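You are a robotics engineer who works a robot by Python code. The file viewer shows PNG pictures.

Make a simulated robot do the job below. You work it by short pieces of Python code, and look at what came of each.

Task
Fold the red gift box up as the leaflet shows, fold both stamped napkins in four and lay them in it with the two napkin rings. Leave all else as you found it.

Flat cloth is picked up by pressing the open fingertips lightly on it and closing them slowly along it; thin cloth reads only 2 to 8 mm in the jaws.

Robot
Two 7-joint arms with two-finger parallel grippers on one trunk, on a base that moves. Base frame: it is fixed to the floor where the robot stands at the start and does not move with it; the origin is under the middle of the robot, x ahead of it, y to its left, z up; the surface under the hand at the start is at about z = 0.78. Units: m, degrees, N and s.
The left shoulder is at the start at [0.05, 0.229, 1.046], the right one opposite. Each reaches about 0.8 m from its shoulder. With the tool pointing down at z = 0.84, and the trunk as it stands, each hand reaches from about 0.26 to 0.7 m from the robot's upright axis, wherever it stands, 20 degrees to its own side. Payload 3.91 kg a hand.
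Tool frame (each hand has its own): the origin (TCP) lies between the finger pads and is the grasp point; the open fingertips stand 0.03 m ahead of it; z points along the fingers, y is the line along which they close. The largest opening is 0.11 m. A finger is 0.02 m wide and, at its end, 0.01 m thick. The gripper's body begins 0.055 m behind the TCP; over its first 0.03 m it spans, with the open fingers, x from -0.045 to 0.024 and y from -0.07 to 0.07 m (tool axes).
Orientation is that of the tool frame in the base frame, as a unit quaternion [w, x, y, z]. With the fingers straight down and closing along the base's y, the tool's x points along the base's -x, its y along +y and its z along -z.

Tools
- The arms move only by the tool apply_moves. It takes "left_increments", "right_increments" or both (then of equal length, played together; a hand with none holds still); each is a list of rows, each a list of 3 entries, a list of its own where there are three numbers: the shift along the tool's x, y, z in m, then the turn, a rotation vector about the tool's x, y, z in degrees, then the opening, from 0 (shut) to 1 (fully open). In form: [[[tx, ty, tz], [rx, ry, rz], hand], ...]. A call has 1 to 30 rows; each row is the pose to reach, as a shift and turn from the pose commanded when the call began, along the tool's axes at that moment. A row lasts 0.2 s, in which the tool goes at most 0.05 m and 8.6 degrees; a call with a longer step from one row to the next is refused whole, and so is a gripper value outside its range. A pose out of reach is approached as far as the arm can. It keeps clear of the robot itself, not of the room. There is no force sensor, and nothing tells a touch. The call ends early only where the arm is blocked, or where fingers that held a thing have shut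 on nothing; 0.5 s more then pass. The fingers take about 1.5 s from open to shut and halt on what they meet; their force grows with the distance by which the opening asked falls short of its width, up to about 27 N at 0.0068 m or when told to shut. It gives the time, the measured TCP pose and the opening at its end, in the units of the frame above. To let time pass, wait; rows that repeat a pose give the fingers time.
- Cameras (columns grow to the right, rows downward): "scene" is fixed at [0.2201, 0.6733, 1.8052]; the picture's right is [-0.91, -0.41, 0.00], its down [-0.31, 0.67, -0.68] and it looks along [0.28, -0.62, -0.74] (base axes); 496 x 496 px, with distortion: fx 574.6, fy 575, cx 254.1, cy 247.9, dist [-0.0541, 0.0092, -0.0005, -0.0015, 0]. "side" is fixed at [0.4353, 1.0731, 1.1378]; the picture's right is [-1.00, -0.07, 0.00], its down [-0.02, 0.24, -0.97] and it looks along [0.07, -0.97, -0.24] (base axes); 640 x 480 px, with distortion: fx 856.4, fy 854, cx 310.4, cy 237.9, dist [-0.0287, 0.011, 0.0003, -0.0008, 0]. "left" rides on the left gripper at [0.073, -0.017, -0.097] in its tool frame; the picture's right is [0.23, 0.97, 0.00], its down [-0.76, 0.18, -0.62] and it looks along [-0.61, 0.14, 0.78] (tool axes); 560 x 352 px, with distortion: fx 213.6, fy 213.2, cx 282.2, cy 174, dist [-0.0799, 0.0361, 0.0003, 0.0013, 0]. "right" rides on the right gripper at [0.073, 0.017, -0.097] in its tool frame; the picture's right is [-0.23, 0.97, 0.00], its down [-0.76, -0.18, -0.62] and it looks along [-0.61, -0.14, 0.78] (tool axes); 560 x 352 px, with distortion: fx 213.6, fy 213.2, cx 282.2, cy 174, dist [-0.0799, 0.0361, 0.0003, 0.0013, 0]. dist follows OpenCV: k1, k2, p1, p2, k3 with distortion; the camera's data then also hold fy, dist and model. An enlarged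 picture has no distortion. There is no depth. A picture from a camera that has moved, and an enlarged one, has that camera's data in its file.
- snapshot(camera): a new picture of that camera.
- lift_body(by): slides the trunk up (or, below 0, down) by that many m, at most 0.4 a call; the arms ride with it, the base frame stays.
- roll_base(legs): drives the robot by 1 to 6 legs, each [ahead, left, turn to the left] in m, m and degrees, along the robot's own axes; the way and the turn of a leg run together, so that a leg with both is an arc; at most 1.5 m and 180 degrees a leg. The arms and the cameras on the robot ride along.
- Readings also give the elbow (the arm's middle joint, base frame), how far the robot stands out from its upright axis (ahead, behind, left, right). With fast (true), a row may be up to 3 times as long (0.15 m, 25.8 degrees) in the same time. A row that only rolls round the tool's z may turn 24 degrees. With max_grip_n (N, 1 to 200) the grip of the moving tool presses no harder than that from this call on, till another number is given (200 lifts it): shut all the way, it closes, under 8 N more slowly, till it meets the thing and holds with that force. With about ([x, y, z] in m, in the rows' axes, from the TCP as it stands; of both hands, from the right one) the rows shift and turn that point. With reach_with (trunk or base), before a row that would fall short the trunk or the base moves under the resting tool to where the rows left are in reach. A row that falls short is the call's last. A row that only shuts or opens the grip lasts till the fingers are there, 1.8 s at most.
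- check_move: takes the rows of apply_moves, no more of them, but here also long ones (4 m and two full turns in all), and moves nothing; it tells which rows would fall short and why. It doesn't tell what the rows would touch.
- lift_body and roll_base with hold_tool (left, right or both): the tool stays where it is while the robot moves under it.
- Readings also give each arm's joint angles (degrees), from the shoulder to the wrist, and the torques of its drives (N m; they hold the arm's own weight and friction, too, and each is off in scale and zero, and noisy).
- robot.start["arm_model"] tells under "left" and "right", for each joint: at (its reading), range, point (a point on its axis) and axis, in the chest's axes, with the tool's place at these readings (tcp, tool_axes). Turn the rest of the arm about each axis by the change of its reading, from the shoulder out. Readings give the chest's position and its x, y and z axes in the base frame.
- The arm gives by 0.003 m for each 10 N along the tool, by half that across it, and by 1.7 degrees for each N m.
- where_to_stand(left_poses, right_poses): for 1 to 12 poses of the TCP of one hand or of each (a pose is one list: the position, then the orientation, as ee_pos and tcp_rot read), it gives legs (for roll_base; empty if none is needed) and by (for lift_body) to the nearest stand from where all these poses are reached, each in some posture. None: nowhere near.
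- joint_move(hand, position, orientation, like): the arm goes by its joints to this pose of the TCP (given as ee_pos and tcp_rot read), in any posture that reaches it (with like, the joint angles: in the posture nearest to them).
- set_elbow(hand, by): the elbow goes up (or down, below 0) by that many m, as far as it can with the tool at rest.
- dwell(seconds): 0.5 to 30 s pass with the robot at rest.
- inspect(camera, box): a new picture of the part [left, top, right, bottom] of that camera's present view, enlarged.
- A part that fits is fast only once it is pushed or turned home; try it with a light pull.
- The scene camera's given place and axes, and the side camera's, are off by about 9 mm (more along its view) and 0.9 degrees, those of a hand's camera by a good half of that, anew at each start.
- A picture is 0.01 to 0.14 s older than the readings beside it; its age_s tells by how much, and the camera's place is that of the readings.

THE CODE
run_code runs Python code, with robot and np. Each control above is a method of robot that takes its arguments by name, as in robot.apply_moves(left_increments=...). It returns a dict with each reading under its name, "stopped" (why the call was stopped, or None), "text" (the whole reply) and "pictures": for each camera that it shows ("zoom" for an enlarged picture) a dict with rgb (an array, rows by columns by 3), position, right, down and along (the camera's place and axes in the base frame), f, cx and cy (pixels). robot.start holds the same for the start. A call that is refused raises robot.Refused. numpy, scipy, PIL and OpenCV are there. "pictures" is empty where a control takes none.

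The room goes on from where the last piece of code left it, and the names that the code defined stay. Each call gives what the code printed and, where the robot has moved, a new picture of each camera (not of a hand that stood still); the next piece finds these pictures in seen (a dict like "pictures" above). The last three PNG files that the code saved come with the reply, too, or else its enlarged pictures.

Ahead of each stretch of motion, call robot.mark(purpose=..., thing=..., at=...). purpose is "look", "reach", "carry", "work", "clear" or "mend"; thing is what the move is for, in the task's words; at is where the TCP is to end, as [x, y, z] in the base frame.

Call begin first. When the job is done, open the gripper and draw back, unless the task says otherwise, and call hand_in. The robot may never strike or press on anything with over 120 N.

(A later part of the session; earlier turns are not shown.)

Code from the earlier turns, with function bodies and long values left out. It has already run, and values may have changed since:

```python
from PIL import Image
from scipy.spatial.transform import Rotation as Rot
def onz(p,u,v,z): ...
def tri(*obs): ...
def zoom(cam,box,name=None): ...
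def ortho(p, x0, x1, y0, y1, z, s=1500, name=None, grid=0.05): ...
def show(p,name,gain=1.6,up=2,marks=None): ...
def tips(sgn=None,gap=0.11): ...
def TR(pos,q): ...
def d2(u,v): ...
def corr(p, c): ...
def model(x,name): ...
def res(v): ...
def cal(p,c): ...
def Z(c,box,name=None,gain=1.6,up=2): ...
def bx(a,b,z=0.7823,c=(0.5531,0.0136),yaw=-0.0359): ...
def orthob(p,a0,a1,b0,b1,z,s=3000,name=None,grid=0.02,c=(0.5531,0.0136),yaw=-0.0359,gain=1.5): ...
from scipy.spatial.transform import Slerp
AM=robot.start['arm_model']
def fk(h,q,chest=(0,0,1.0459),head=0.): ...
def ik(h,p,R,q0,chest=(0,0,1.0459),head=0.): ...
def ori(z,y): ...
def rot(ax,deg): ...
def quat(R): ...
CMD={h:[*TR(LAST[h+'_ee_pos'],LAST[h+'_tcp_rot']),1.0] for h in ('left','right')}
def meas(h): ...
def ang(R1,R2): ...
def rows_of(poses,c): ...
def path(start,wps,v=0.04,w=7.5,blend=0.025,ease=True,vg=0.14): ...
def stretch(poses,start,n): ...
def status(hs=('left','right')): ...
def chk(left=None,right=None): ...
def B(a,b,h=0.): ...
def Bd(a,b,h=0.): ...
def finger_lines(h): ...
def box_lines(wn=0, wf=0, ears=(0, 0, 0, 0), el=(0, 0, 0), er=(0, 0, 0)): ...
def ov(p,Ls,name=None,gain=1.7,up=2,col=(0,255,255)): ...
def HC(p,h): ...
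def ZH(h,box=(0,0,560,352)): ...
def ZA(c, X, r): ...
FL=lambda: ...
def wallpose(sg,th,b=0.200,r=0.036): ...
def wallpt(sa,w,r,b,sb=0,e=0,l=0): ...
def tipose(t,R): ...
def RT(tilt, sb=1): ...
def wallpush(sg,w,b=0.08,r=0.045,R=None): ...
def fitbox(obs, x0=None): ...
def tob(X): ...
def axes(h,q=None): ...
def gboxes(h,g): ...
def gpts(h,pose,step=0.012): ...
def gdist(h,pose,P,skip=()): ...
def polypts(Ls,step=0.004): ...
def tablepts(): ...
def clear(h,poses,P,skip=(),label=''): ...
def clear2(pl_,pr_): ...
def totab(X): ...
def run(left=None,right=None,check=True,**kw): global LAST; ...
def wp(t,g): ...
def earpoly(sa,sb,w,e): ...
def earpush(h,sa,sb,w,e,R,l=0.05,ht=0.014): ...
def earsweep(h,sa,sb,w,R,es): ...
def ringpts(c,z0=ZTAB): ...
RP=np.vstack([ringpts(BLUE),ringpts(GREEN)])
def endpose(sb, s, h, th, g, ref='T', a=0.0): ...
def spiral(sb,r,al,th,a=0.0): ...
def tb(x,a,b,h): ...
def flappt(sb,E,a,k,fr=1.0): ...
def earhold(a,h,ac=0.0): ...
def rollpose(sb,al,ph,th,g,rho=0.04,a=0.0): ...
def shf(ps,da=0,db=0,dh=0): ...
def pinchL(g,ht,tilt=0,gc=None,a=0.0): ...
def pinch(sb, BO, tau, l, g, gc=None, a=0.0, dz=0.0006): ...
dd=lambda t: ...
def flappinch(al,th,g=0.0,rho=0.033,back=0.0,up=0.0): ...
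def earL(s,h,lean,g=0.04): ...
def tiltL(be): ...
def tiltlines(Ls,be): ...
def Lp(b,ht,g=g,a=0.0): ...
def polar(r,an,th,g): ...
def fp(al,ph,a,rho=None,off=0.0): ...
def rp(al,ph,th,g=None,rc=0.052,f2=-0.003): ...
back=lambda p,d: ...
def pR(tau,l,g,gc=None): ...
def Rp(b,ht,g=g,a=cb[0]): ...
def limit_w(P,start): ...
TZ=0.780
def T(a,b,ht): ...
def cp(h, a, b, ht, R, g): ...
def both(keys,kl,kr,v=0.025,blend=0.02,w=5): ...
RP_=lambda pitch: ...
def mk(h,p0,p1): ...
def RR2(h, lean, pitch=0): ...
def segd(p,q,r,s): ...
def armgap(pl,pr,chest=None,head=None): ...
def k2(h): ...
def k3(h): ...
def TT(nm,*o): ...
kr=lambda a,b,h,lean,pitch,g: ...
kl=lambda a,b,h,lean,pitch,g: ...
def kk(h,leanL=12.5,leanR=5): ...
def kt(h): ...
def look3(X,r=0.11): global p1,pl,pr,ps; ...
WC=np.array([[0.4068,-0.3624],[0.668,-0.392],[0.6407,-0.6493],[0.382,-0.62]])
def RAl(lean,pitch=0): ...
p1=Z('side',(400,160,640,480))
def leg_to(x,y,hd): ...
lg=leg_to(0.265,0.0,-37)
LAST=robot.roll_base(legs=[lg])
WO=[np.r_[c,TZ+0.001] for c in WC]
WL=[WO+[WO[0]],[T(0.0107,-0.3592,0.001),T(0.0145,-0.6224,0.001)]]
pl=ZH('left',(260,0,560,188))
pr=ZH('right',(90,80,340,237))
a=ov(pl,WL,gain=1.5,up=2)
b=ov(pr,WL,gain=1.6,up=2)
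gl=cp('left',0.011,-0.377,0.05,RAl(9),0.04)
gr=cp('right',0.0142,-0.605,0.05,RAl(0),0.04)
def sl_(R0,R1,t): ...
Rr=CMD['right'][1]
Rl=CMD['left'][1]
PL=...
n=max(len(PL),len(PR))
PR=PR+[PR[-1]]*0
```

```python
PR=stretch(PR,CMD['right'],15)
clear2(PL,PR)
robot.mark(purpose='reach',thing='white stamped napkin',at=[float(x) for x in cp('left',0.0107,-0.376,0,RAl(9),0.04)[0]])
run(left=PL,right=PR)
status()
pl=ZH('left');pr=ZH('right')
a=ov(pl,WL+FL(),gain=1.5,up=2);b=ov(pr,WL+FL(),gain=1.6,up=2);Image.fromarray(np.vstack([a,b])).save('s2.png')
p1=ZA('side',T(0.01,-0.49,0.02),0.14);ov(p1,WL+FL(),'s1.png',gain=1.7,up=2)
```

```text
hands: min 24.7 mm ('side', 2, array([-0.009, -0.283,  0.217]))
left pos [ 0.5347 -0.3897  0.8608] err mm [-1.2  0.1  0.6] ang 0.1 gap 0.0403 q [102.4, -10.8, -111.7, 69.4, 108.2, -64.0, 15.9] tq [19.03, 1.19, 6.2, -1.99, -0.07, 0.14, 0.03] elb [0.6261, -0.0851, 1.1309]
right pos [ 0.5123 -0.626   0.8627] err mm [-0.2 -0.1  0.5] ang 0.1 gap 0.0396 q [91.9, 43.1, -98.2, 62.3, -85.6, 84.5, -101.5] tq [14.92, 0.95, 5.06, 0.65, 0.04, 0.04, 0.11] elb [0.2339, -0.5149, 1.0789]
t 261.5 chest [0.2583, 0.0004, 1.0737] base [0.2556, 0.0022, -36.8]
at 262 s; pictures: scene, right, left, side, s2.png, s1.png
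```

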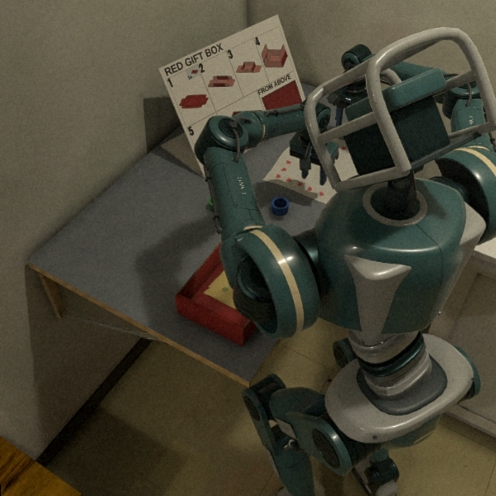

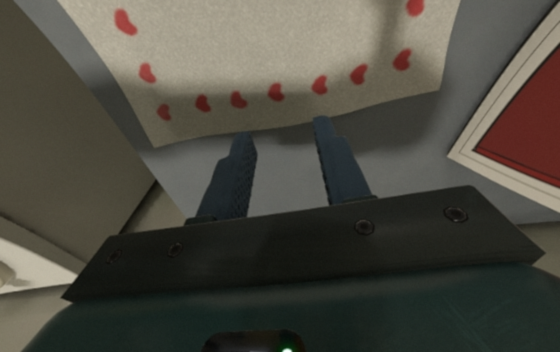

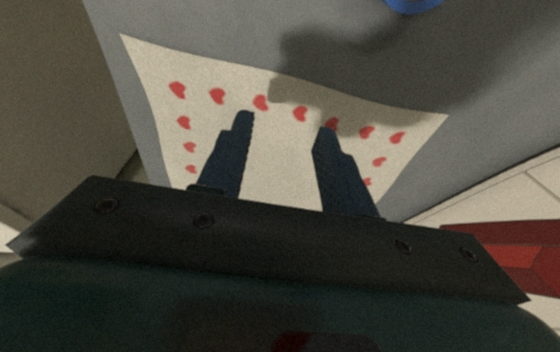

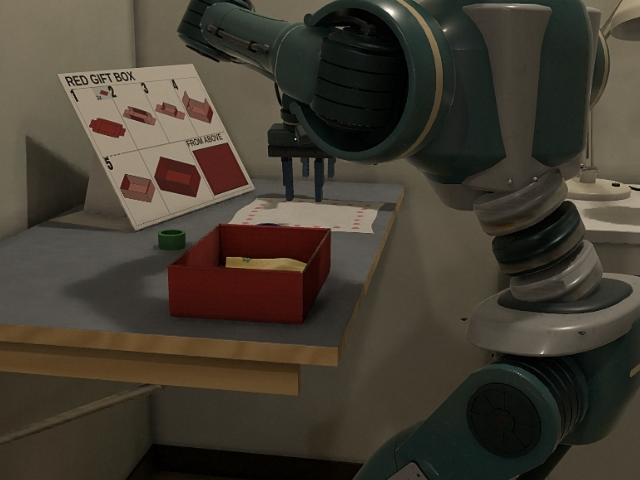

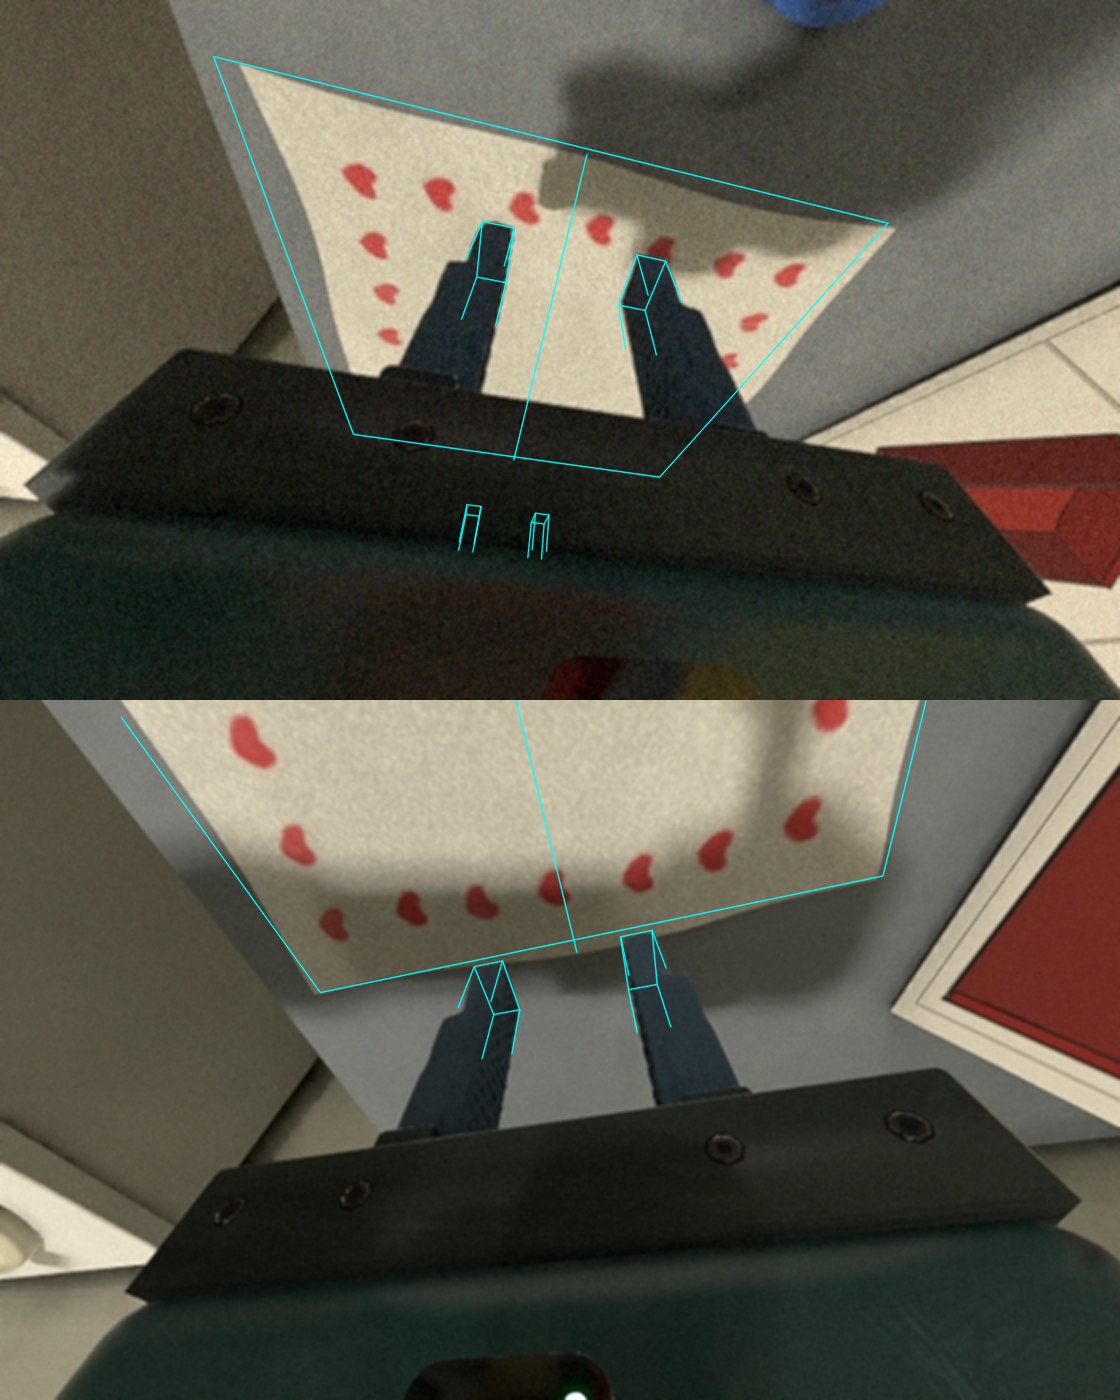

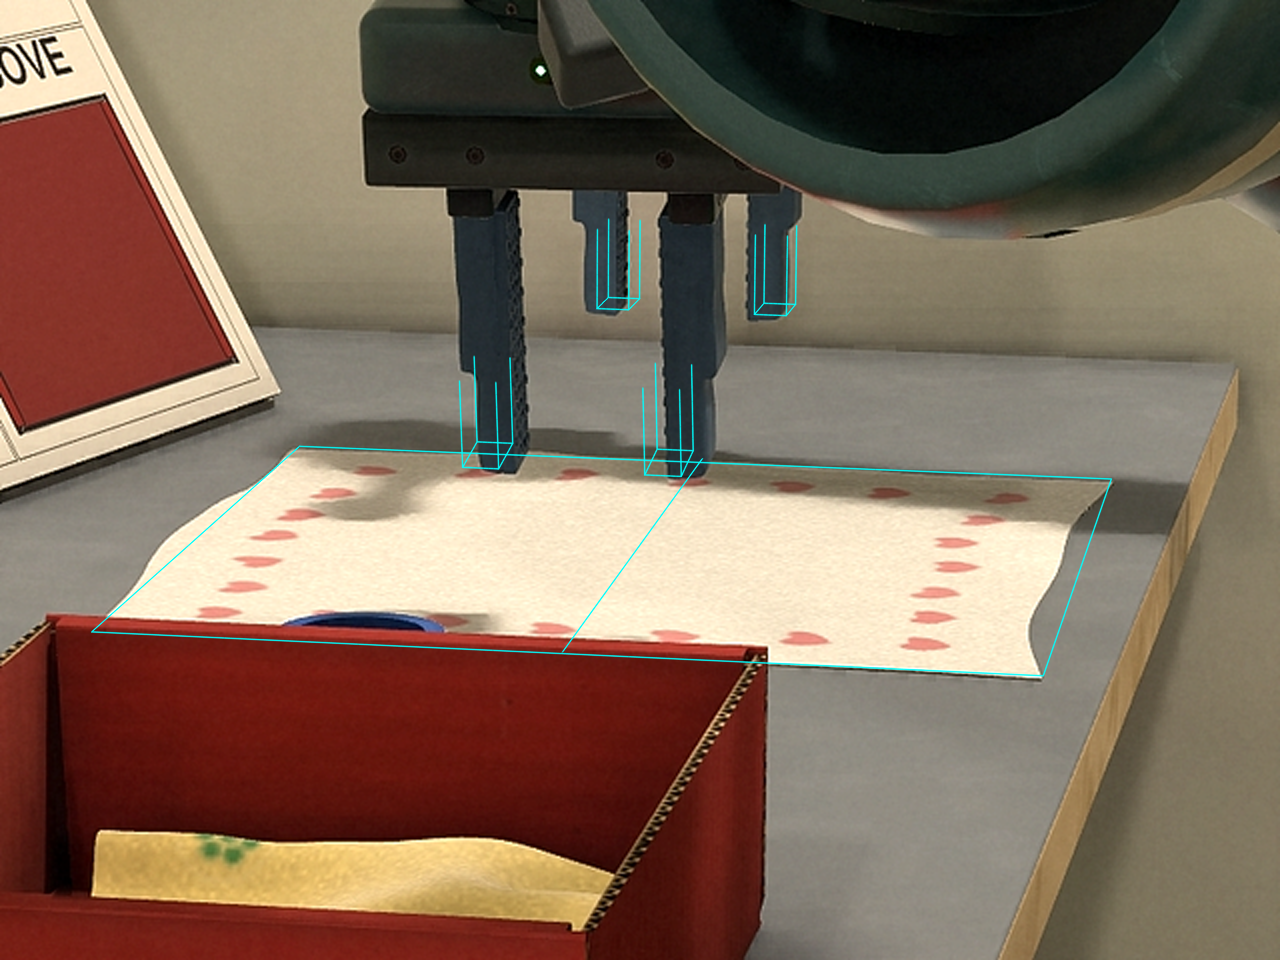

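```python
f=lambda p,u,v:tob(onz(p,*d2(u,v),TZ+0.001))[:2].round(4)
print('L near',f(pl,240,63),'far',f(pl,896,228),'heart',f(pl,600,229),'edge',f(pl,607,164),'near edge in',f(pl,262,112),'far edge in',f(pl,866,260))
print('L hearts',[f(pl,*x) for x in((359,181),(439,193),(524,208),(728,264),(789,275))])
print('R near',f(pr,315,294),'far',f(pr,883,177),'heart',f(pr,553,187),'edge',f(pr,577,254),'near in',f(pr,285,250),'far in',f(pr,889,130))
print('R hearts',[f(pr,*x) for x in((334,225),(411,209),(482,203),(638,174),(715,151),(803,120))])
# finger-tip height by the side camera
p2=ZA('side',T(0.011,-0.377,0.05),0.035);a=ov(p2,FL(),gain=2.2,up=1)
p3=ZA('side',T(0.014,-0.605,0.05),0.035);b=ov(p3,FL(),gain=2.2,up=1)
Image.fromarray(np.hstack([a,b])).save('s1.png')
```

```text
L near [-0.1121 -0.3575] far [ 0.1477 -0.3585] heart [ 0.0248 -0.3896] edge [ 0.0195 -0.3612] near edge in [-0.1098 -0.3727] far edge in [ 0.1477 -0.3756]
L hearts [array([-0.0782, -0.392 ]), array([-0.0455, -0.3894]), array([-0.0096, -0.3876]), array([ 0.0884, -0.393 ]), array([ 0.1194, -0.3917])]
R near [-0.1191 -0.6166] far [ 0.1447 -0.6167] heart [ 0.0109 -0.5913] edge [ 0.0146 -0.6235] near in [-0.1185 -0.5922] far in [ 0.1424 -0.5984]
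R hearts [array([-0.0891, -0.5863]), array([-0.0519, -0.587 ]), array([-0.0207, -0.5912]), array([ 0.0464, -0.5938]), array([ 0.0772, -0.5916]), array([ 0.1097, -0.5876])]
at 262 s; pictures: s1.png
```

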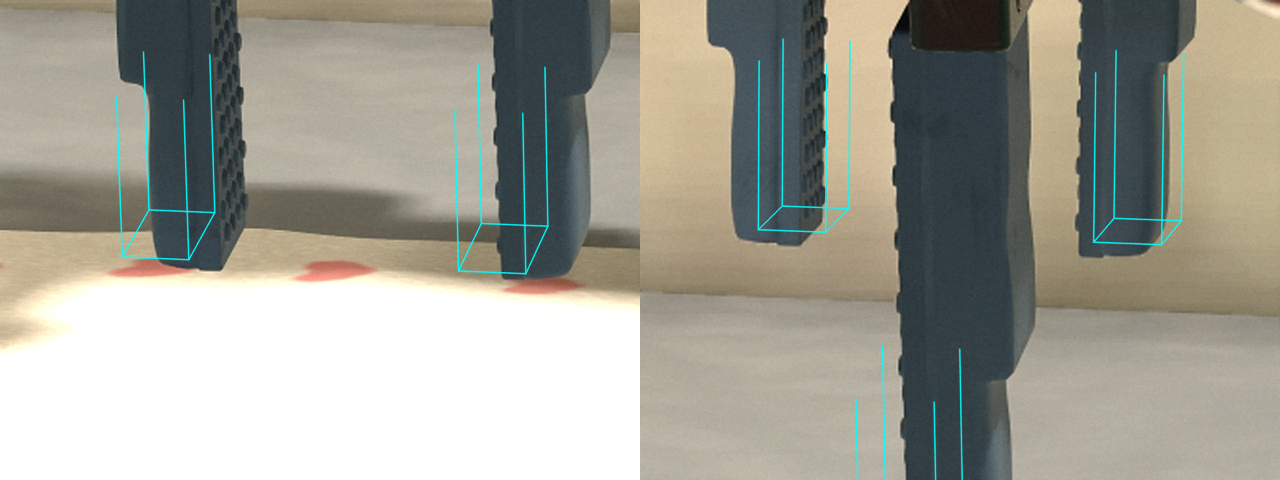

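```python
gl=cp('left',0.019,-0.378,0.0018,RAl(9),0.04);gr=cp('right',0.012,-0.606,0.0008,RAl(0),0.04)
PL=path(CMD['left'],[cp('left',0.019,-0.378,0.014,RAl(9),0.04)+(0.018,),gl+(0.006,)],blend=0.01)
PR=path(CMD['right'],[cp('right',0.012,-0.606,0.013,RAl(0),0.04)+(0.018,),gr+(0.006,)],blend=0.01)
robot.mark(purpose='reach',thing='white stamped napkin',at=[float(x) for x in gl[0]])
run(left=PL,right=PR)
status()
pl=ZH('left',(200,70,380,183));pr=ZH('right',(190,70,370,183))
a=ov(pl,[],gain=1.5,up=2);b=ov(pr,[],gain=1.6,up=2);Image.fromarray(np.vstack([a,b])).save('s2.png')
p3=ZA('side',T(0.014,-0.5,0.01),0.06);ov(p3,[],'s1.png',gain=1.5,up=2)
```

```text
left pos [ 0.5428 -0.3915  0.8137] err mm [-1.   0.2  1.7] ang 0.2 gap 0.04 q [97.4, -12.1, -115.7, 66.3, 106.2, -59.9, 14.5] tq [18.39, 0.11, 4.96, -1.45, -0.05, 0.08, 0.13] elb [0.625, -0.0911, 1.1052]
right pos [ 0.5107 -0.6269  0.8142] err mm [ 0.5 -0.2  1.2] ang 0.1 gap 0.0396 q [86.8, 42.4, -98.8, 60.8, -86.8, 79.3, -102.1] tq [14.94, 1.59, 4.87, 0.84, 0.02, 0.02, 0.15] elb [0.237, -0.5131, 1.058]
t 263.0 chest [0.2583, 0.0005, 1.0749] base [0.2556, 0.0022, -36.8]
at 263 s; pictures: scene, right, left, side, s2.png, s1.png
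```

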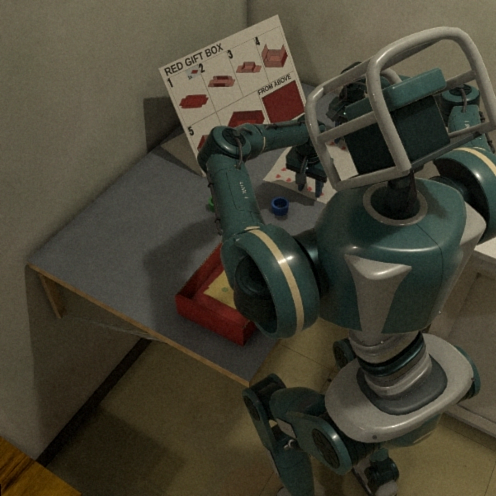

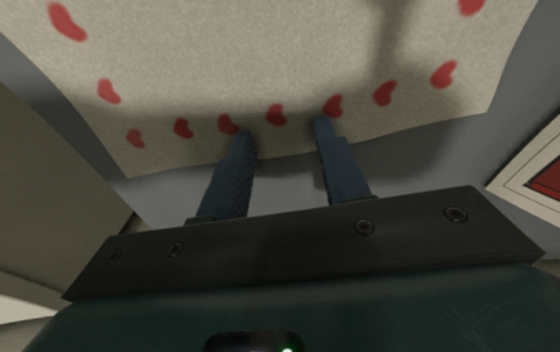

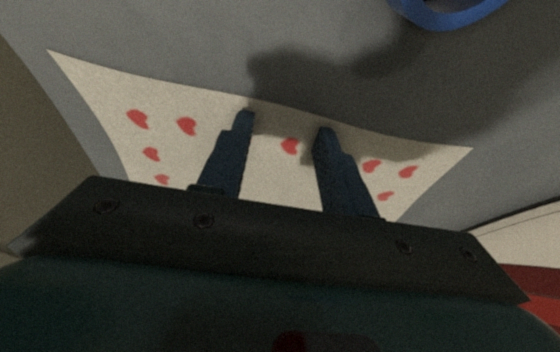

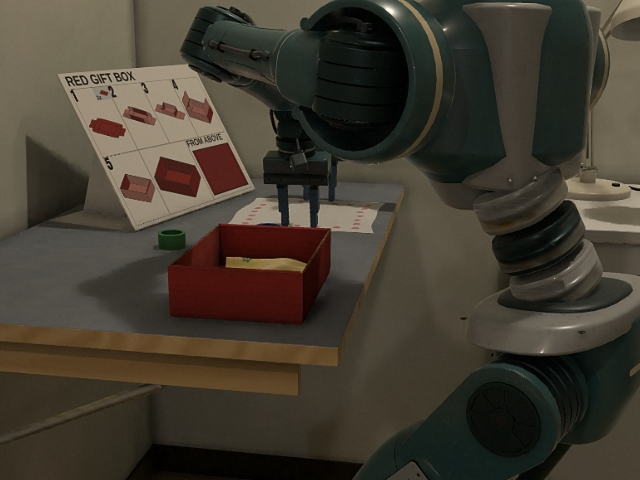

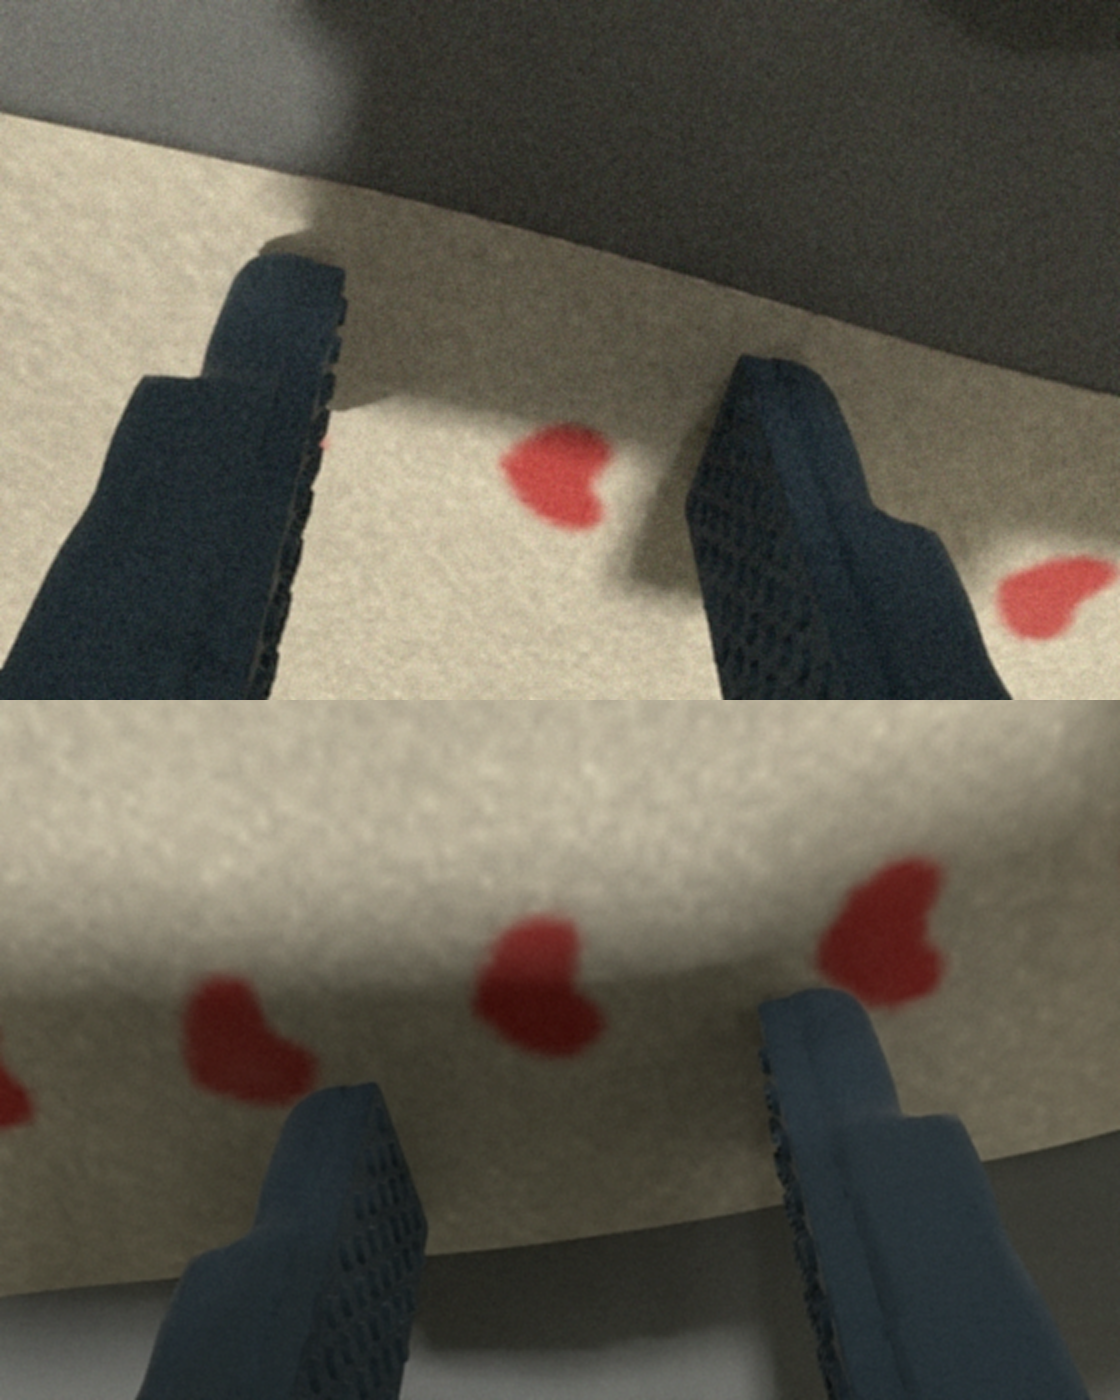

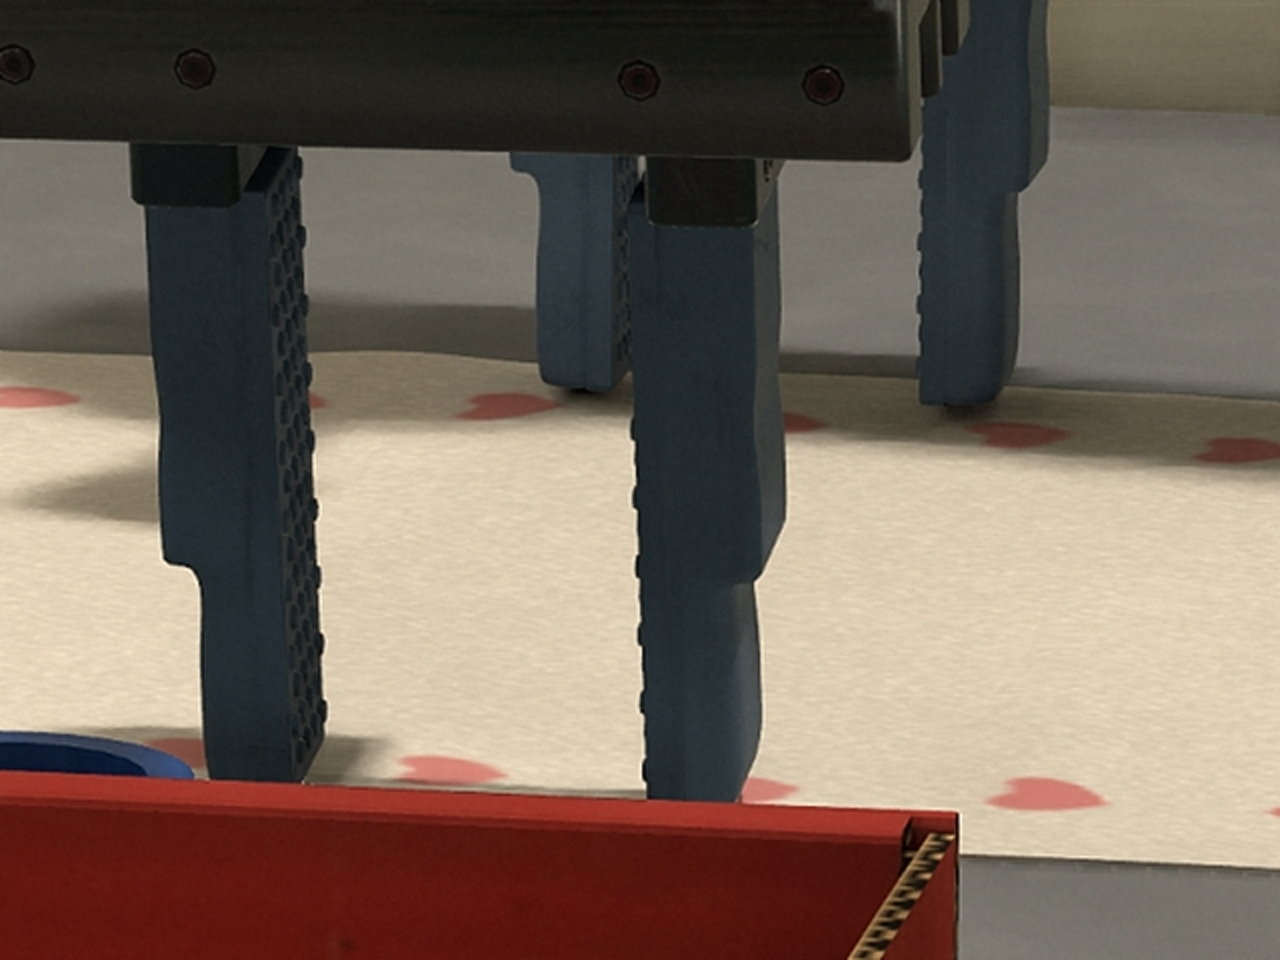

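```python
gl=cp('left',0.019,-0.378,0.0010,RAl(9),0.04);gr=cp('right',0.012,-0.606,-0.0006,RAl(0),0.04)
run(left=[gl,gl,(gl[0],gl[1],0.0)],right=[gr,gr,(gr[0],gr[1],0.0)],max_grip_n=12)
status()
pl=ZH('left',(100,20,480,258));pr=ZH('right',(100,20,480,258))
a=ov(pl,[],gain=1.5,up=2);b=ov(pr,[],gain=1.6,up=2);Image.fromarray(np.vstack([a,b])).save('s2.png')
p3=ZA('side',T(0.014,-0.5,0.01),0.1);ov(p3,[],'s1.png',gain=1.5,up=2)
```

```text
left pos [ 0.543  -0.3914  0.8135] err mm [-0.8  0.3  2.3] ang 0.2 gap 0.0022 q [97.3, -11.9, -115.6, 66.5, 105.8, -59.8, 14.9] tq [17.78, 0.49, 4.76, -1.13, 0.05, 0.07, 0.08] elb [0.625, -0.091, 1.104]
right pos [ 0.5106 -0.6267  0.8128] err mm [ 0.4 -0.   1.2] ang 0.2 gap 0.0022 q [86.6, 42.4, -98.7, 60.7, -86.9, 79.1, -102.1] tq [14.35, 1.65, 4.41, 0.69, -0.05, -0.05, 0.1] elb [0.2381, -0.5131, 1.0579]
t 266.3 chest [0.2581, 0.0007, 1.0748] base [0.2556, 0.0022, -36.8]
at 266 s; pictures: scene, right, left, side, s2.png, s1.png
```

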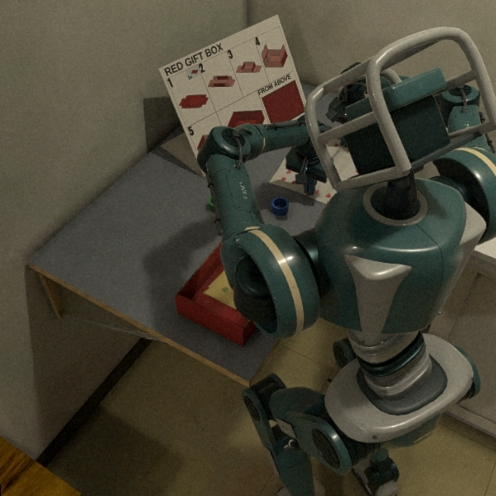

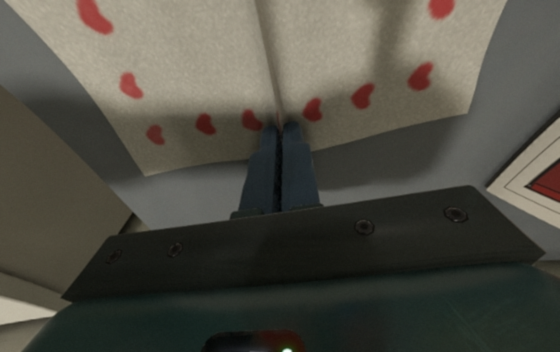

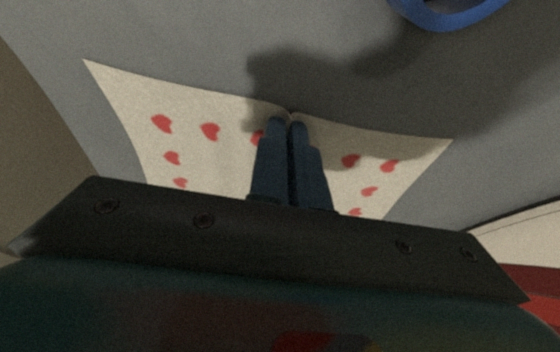

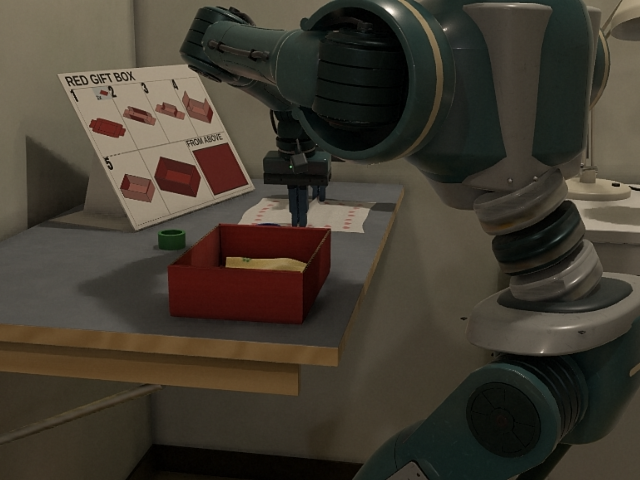

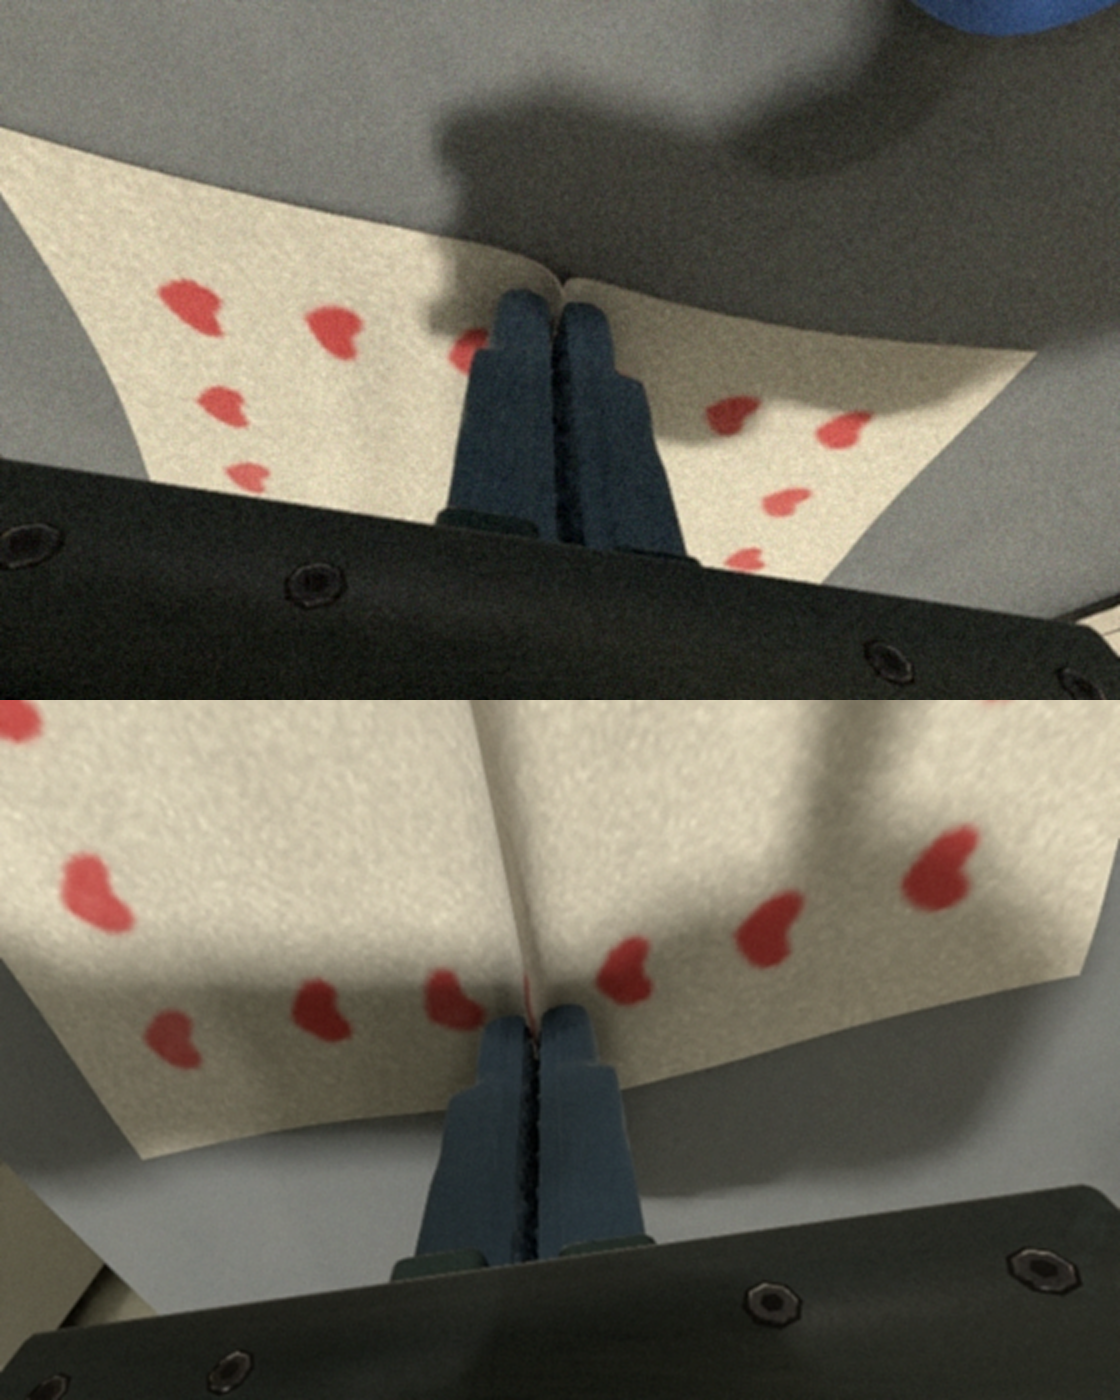

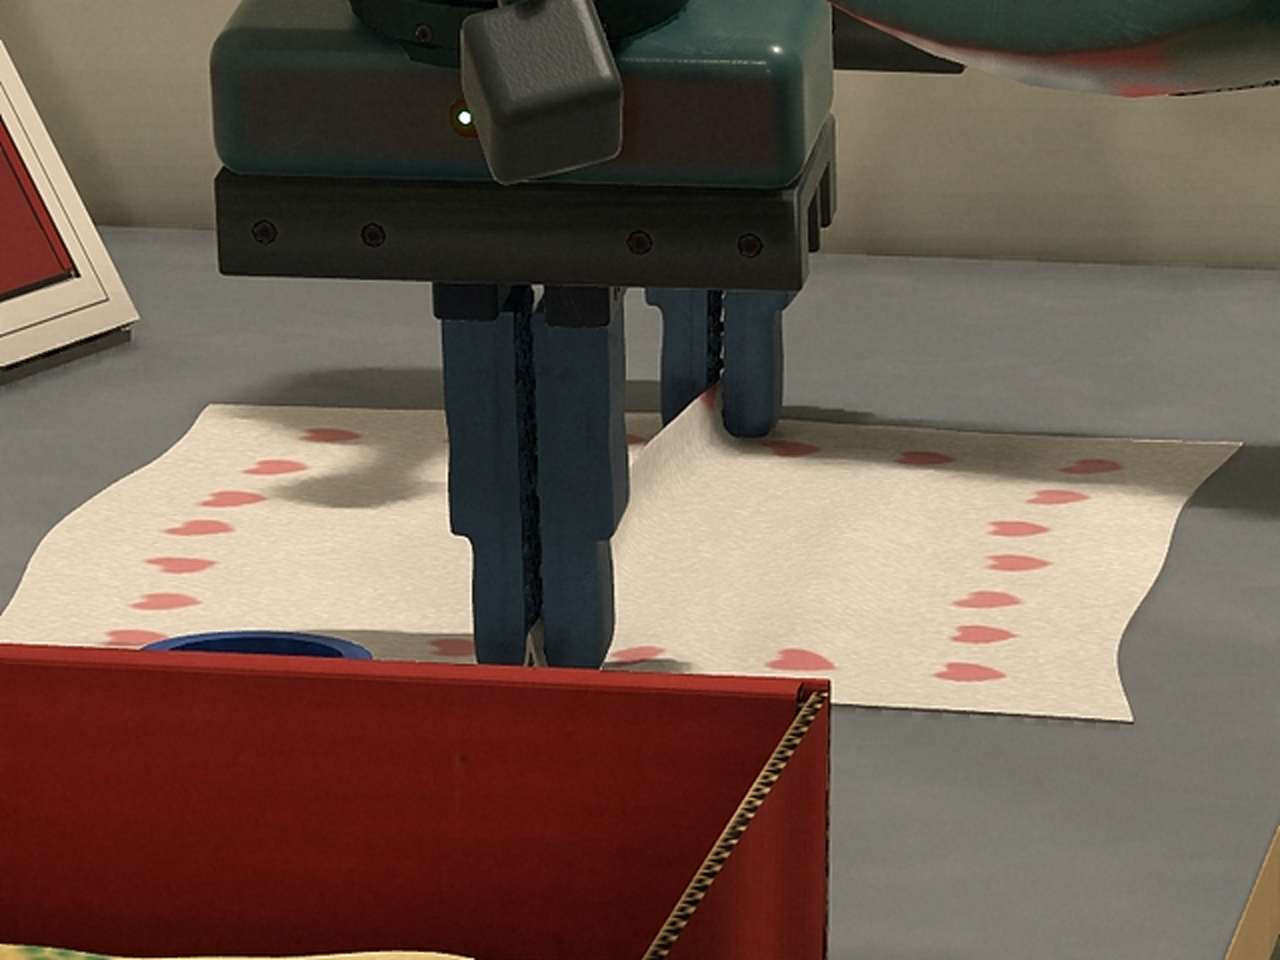

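```python
def chestgap(h,pose,st):
    P=gpts(h,pose);c,s=np.cos(np.radians(st[2])),np.sin(np.radians(st[2]));d=P[:,:2]-st[:2]
    x=c*d[:,0]+s*d[:,1];y=-s*d[:,0]+c*d[:,1]
    Q=np.stack([x-0.0,y,P[:,2]],1);lo=np.array([-0.2,-0.15,0.89]);hi=np.array([0.16,0.15,1.3])
    return np.linalg.norm(np.maximum(np.maximum(lo-Q,Q-hi),0),axis=1).min()
KP={'D0':(cp('left',-0.165,-0.137,0.125,RAl(0),0),cp('right',-0.165,-0.365,0.125,RAl(0),0)),
'D1':(cp('left',-0.012,-0.137,0.006,RAl(0,-15),0),cp('right',-0.012,-0.365,0.006,RAl(0,-15),0)),
'P2':(cp('left',-0.012,-0.25,0,RR2('left',10),0.04),cp('right',-0.115,-0.25,0,RR2('right',6),0.04)),
'H':(cp('left',0.05,-0.16,0.165,RR2('left',10),0),cp('right',-0.053,-0.16,0.165,RR2('right',6),0)),
'E':(cp('left',0.05,0.03,0.02,RR2('left',10),0),cp('right',-0.053,0.03,0.02,RR2('right',6),0))}
for st in ((0.12,0.03,-22),(0.13,0.05,-28),(0.10,0.0,-18),(0.15,0.07,-33)):
    st=np.array(st);c,s=np.cos(np.radians(st[2])),np.sin(np.radians(st[2]));d=np.array([0.15,-0.35])-st[:2];print('--',st,'cab',np.round([c*d[0]+s*d[1],-s*d[0]+c*d[1]],3))
    for k,(a_,b_) in KP.items():
        o=[];J={}
        for h,p,q0 in(('left',a_,[95,5,-100,80,100,-80,-20 if k[0]=='D' else -100]),('right',b_,[92,20,-95,100,-90,85,-120 if k[0]=='D' else -70])):
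            ch=np.array([st[0],st[1],1.074]);q,e1,e2=ik(h,p[0],p[1],np.array(q0,float),ch,st[2]);J[h]=fk(h,q,ch,st[2])[2];o.append('%s e%.0f ch%.3f'%(q.round(0).astype(int),e1,chestgap(h,p,st)))
        print(k,*o,'gap %.3f'%segd(J['left'][3],J['left'][5],J['right'][3],J['right'][5]))
print(AM['left']['range'],AM['right']['range'])
```

```text
-- [  0.12   0.03 -22.  ] cab [ 0.17  -0.341]
D0 [108   6 -96 109 106 -81  26] e0 ch0.077 [102  68 -92 122 -82  95 -51] e0 ch0.178 gap 0.233
D1 [  88    8 -101   71  107  -82  -15] e0 ch0.247 [  87   32 -100   67  -83   93  -71] e0 ch0.319 gap 0.233
P2 [  85  -17 -100   38  103  -84 -111] e0 ch0.290 [  90   46 -105  121 -103   74 -118] e0 ch0.106 gap 0.153
H [ 101    0  -93   50  110  -99 -113] e0 ch0.325 [ 101   26  -86  105  -84   93 -116] e0 ch0.142 gap 0.147
E [  93   36 -104   88  102  -82 -114] e0 ch0.278 [  89   -7  -99   87  -96   80 -100] e0 ch0.091 gap 0.149
-- [  0.13   0.05 -28.  ] cab [ 0.205 -0.344]
D0 [109   8 -97 110 106 -80  31] e0 ch0.081 [101  62 -93 116 -82  94 -57] e0 ch0.194 gap 0.233
D1 [  88   14 -102   76  107  -80   -9] e0 ch0.246 [ 87  23 -99  58 -84  94 -77] e0 ch0.335 gap 0.233
P2 [  85  -10 -100   45  103  -83 -104] e0 ch0.298 [  90   42 -105  117 -102   74 -124] e0 ch0.121 gap 0.158
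H [ 102    7  -94   57  111  -97 -107] e0 ch0.322 [ 101   22  -86  102  -84   93 -121] e0 ch0.146 gap 0.154
E [  93   42 -105   94  101  -80 -109] e0 ch0.261 [  89  -10  -99   86  -96   80 -104] e0 ch0.076 gap 0.155
-- [  0.1   0.  -18. ] cab [ 0.156 -0.317]
D0 [108   9 -96 110 105 -81  21] e0 ch0.082 [102  68 -93 125 -81  94 -44] e0 ch0.164 gap 0.233
D1 [  88    7 -101   68  106  -84  -20] e0 ch0.256 [  88   34 -100   70  -82   92  -66] e0 ch0.311 gap 0.233
P2 [  85  -17 -100   37  103  -85 -115] e0 ch0.292 [  90   44 -105  121 -103   75 -112] e0 ch0.105 gap 0.148
H [ 101   -3  -93   45  109 -100 -120] e0 ch0.335 [ 101   24  -86  103  -84   94 -113] e0 ch0.148 gap 0.138
E [  92   33 -103   82  102  -83 -121] e0 ch0.301 [  89   -9  -99   81  -96   80 -100] e0 ch0.110 gap 0.139
-- [  0.15   0.07 -33.  ] cab [ 0.229 -0.352]
D0 [109   8 -97 110 107 -80  36] e0 ch0.072 [101  59 -93 113 -82  93 -62] e0 ch0.204 gap 0.233
D1 [  89   18 -102   81  106  -78   -3] e0 ch0.237 [ 86  19 -99  53 -85  95 -82] e0 ch0.342 gap 0.233
P2 [  86   -6 -100   51  103  -81  -98] e0 ch0.296 [  90   40 -104  116 -101   73 -129] e0 ch0.127 gap 0.162
H [ 102   12  -94   64  112  -96 -100] e0 ch0.311 [ 100   21  -85  101  -84   93 -125] e0 ch0.142 gap 0.160
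E [  94   47 -106  101  100  -79 -102] e0 ch0.238 [  89  -10  -99   90  -97   80 -105] e0 ch0.057 gap 0.160
[[-66.0, 170.0], [-23.0, 147.0], [-147.0, 147.0], [2.0, 144.0], [-164.0, 164.0], [-115.0, 115.0], [-172.0, 172.0]] [[-66.0, 170.0], [-23.0, 147.0], [-147.0, 147.0], [2.0, 144.0], [-164.0, 164.0], [-115.0, 115.0], [-172.0, 172.0]]
at 266 s; pictures: none, as the robot has not moved
```

```python
def kw_(h):
    s=1 if h=='left' else -1
    def k(ac,bc,ht,yaw,lean,pitch,g):
        Ry=rot([0,0,1],yaw);y=np.radians(yaw)
        return cp(h,ac-s*0.113*np.sin(y),bc+s*0.113*np.cos(y),ht,Ry@RAl(lean if s>0 else 0,pitch),g)
    return k
keys=[(0.014,-0.49,0.05,-1.7,9,0,0,0.025),(-0.005,-0.465,0.125,-3,8,0,0,0.03),(-0.075,-0.35,0.15,-7.8,5,0,0,0.035)]
PL,PR=both(keys,kw_('left'),kw_('right'),blend=0.04)
print(len(PL),chestgap('left',PL[-1],np.array(LAST['robot x, y, heading'])));clear2(PL,PR);clear('left',PL,RP);armgap(PL[-1],PR[-1])
robot.mark(purpose='work',thing='white stamped napkin (first fold)',at=[float(x) for x in PL[-1][0]])
run(left=PL,right=PR)
lg=leg_to(0.15,0.05,-29);print(lg)
LAST=robot.roll_base(legs=[lg]);print(LAST['stopped'])
for h in('left','right'): CMD[h]=[*meas(h),CMD[h][2]]
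status()
for h in('left','right'): print(h,tob(CMD[h][0]+0.03*CMD[h][1][:,2]).round(3))
look3(T(-0.14,-0.28,0.08),0.14)
```

```text
11 0.09125991805978764
hands: min 93.1 mm ('side', 9, array([-0.073, -0.371,  0.266]))
 min 59.5 mm row 0 / 11 mid+ at [ 0.044 -0.302  0.022]
left [ 120.    6. -103.  107.  114.  -69.   27.] err 0.0 0.0 elb [0.661 0.003 1.225]
right [104.  62. -93. 111. -80.  97. -63.] err 0.0 0.0 elb [ 0.13  -0.519  1.114]
forearm axes gap 0.250
[-0.11471616029395601, -0.01723870112049305, 7.799999999999997]
None
left pos [ 0.4036 -0.1627  0.9607] err mm [0. 0. 0.] ang 0.0 gap 0.0022 q [120.5, 6.1, -103.3, 107.4, 115.0, -68.6, 27.2] tq [15.71, 1.48, 6.56, -2.03, -0.03, 0.12, 0.13] elb [0.5469, 0.1079, 1.2279]
right pos [ 0.3794 -0.3952  0.9625] err mm [0. 0. 0.] ang 0.0 gap 0.0022 q [105.7, 61.7, -94.5, 111.0, -79.7, 96.1, -62.9] tq [10.19, -0.84, 5.42, 0.4, -0.02, 0.04, 0.13] elb [0.094, -0.482, 1.1168]
t 270.6 chest [0.1492, 0.0504, 1.0743] base [0.1496, 0.0492, -28.8]
left [-0.146 -0.162  0.149]
right [-0.144 -0.393  0.15 ]
at 272 s; pictures: scene, right, left, side, s1.png, s2.png, s3.png
```

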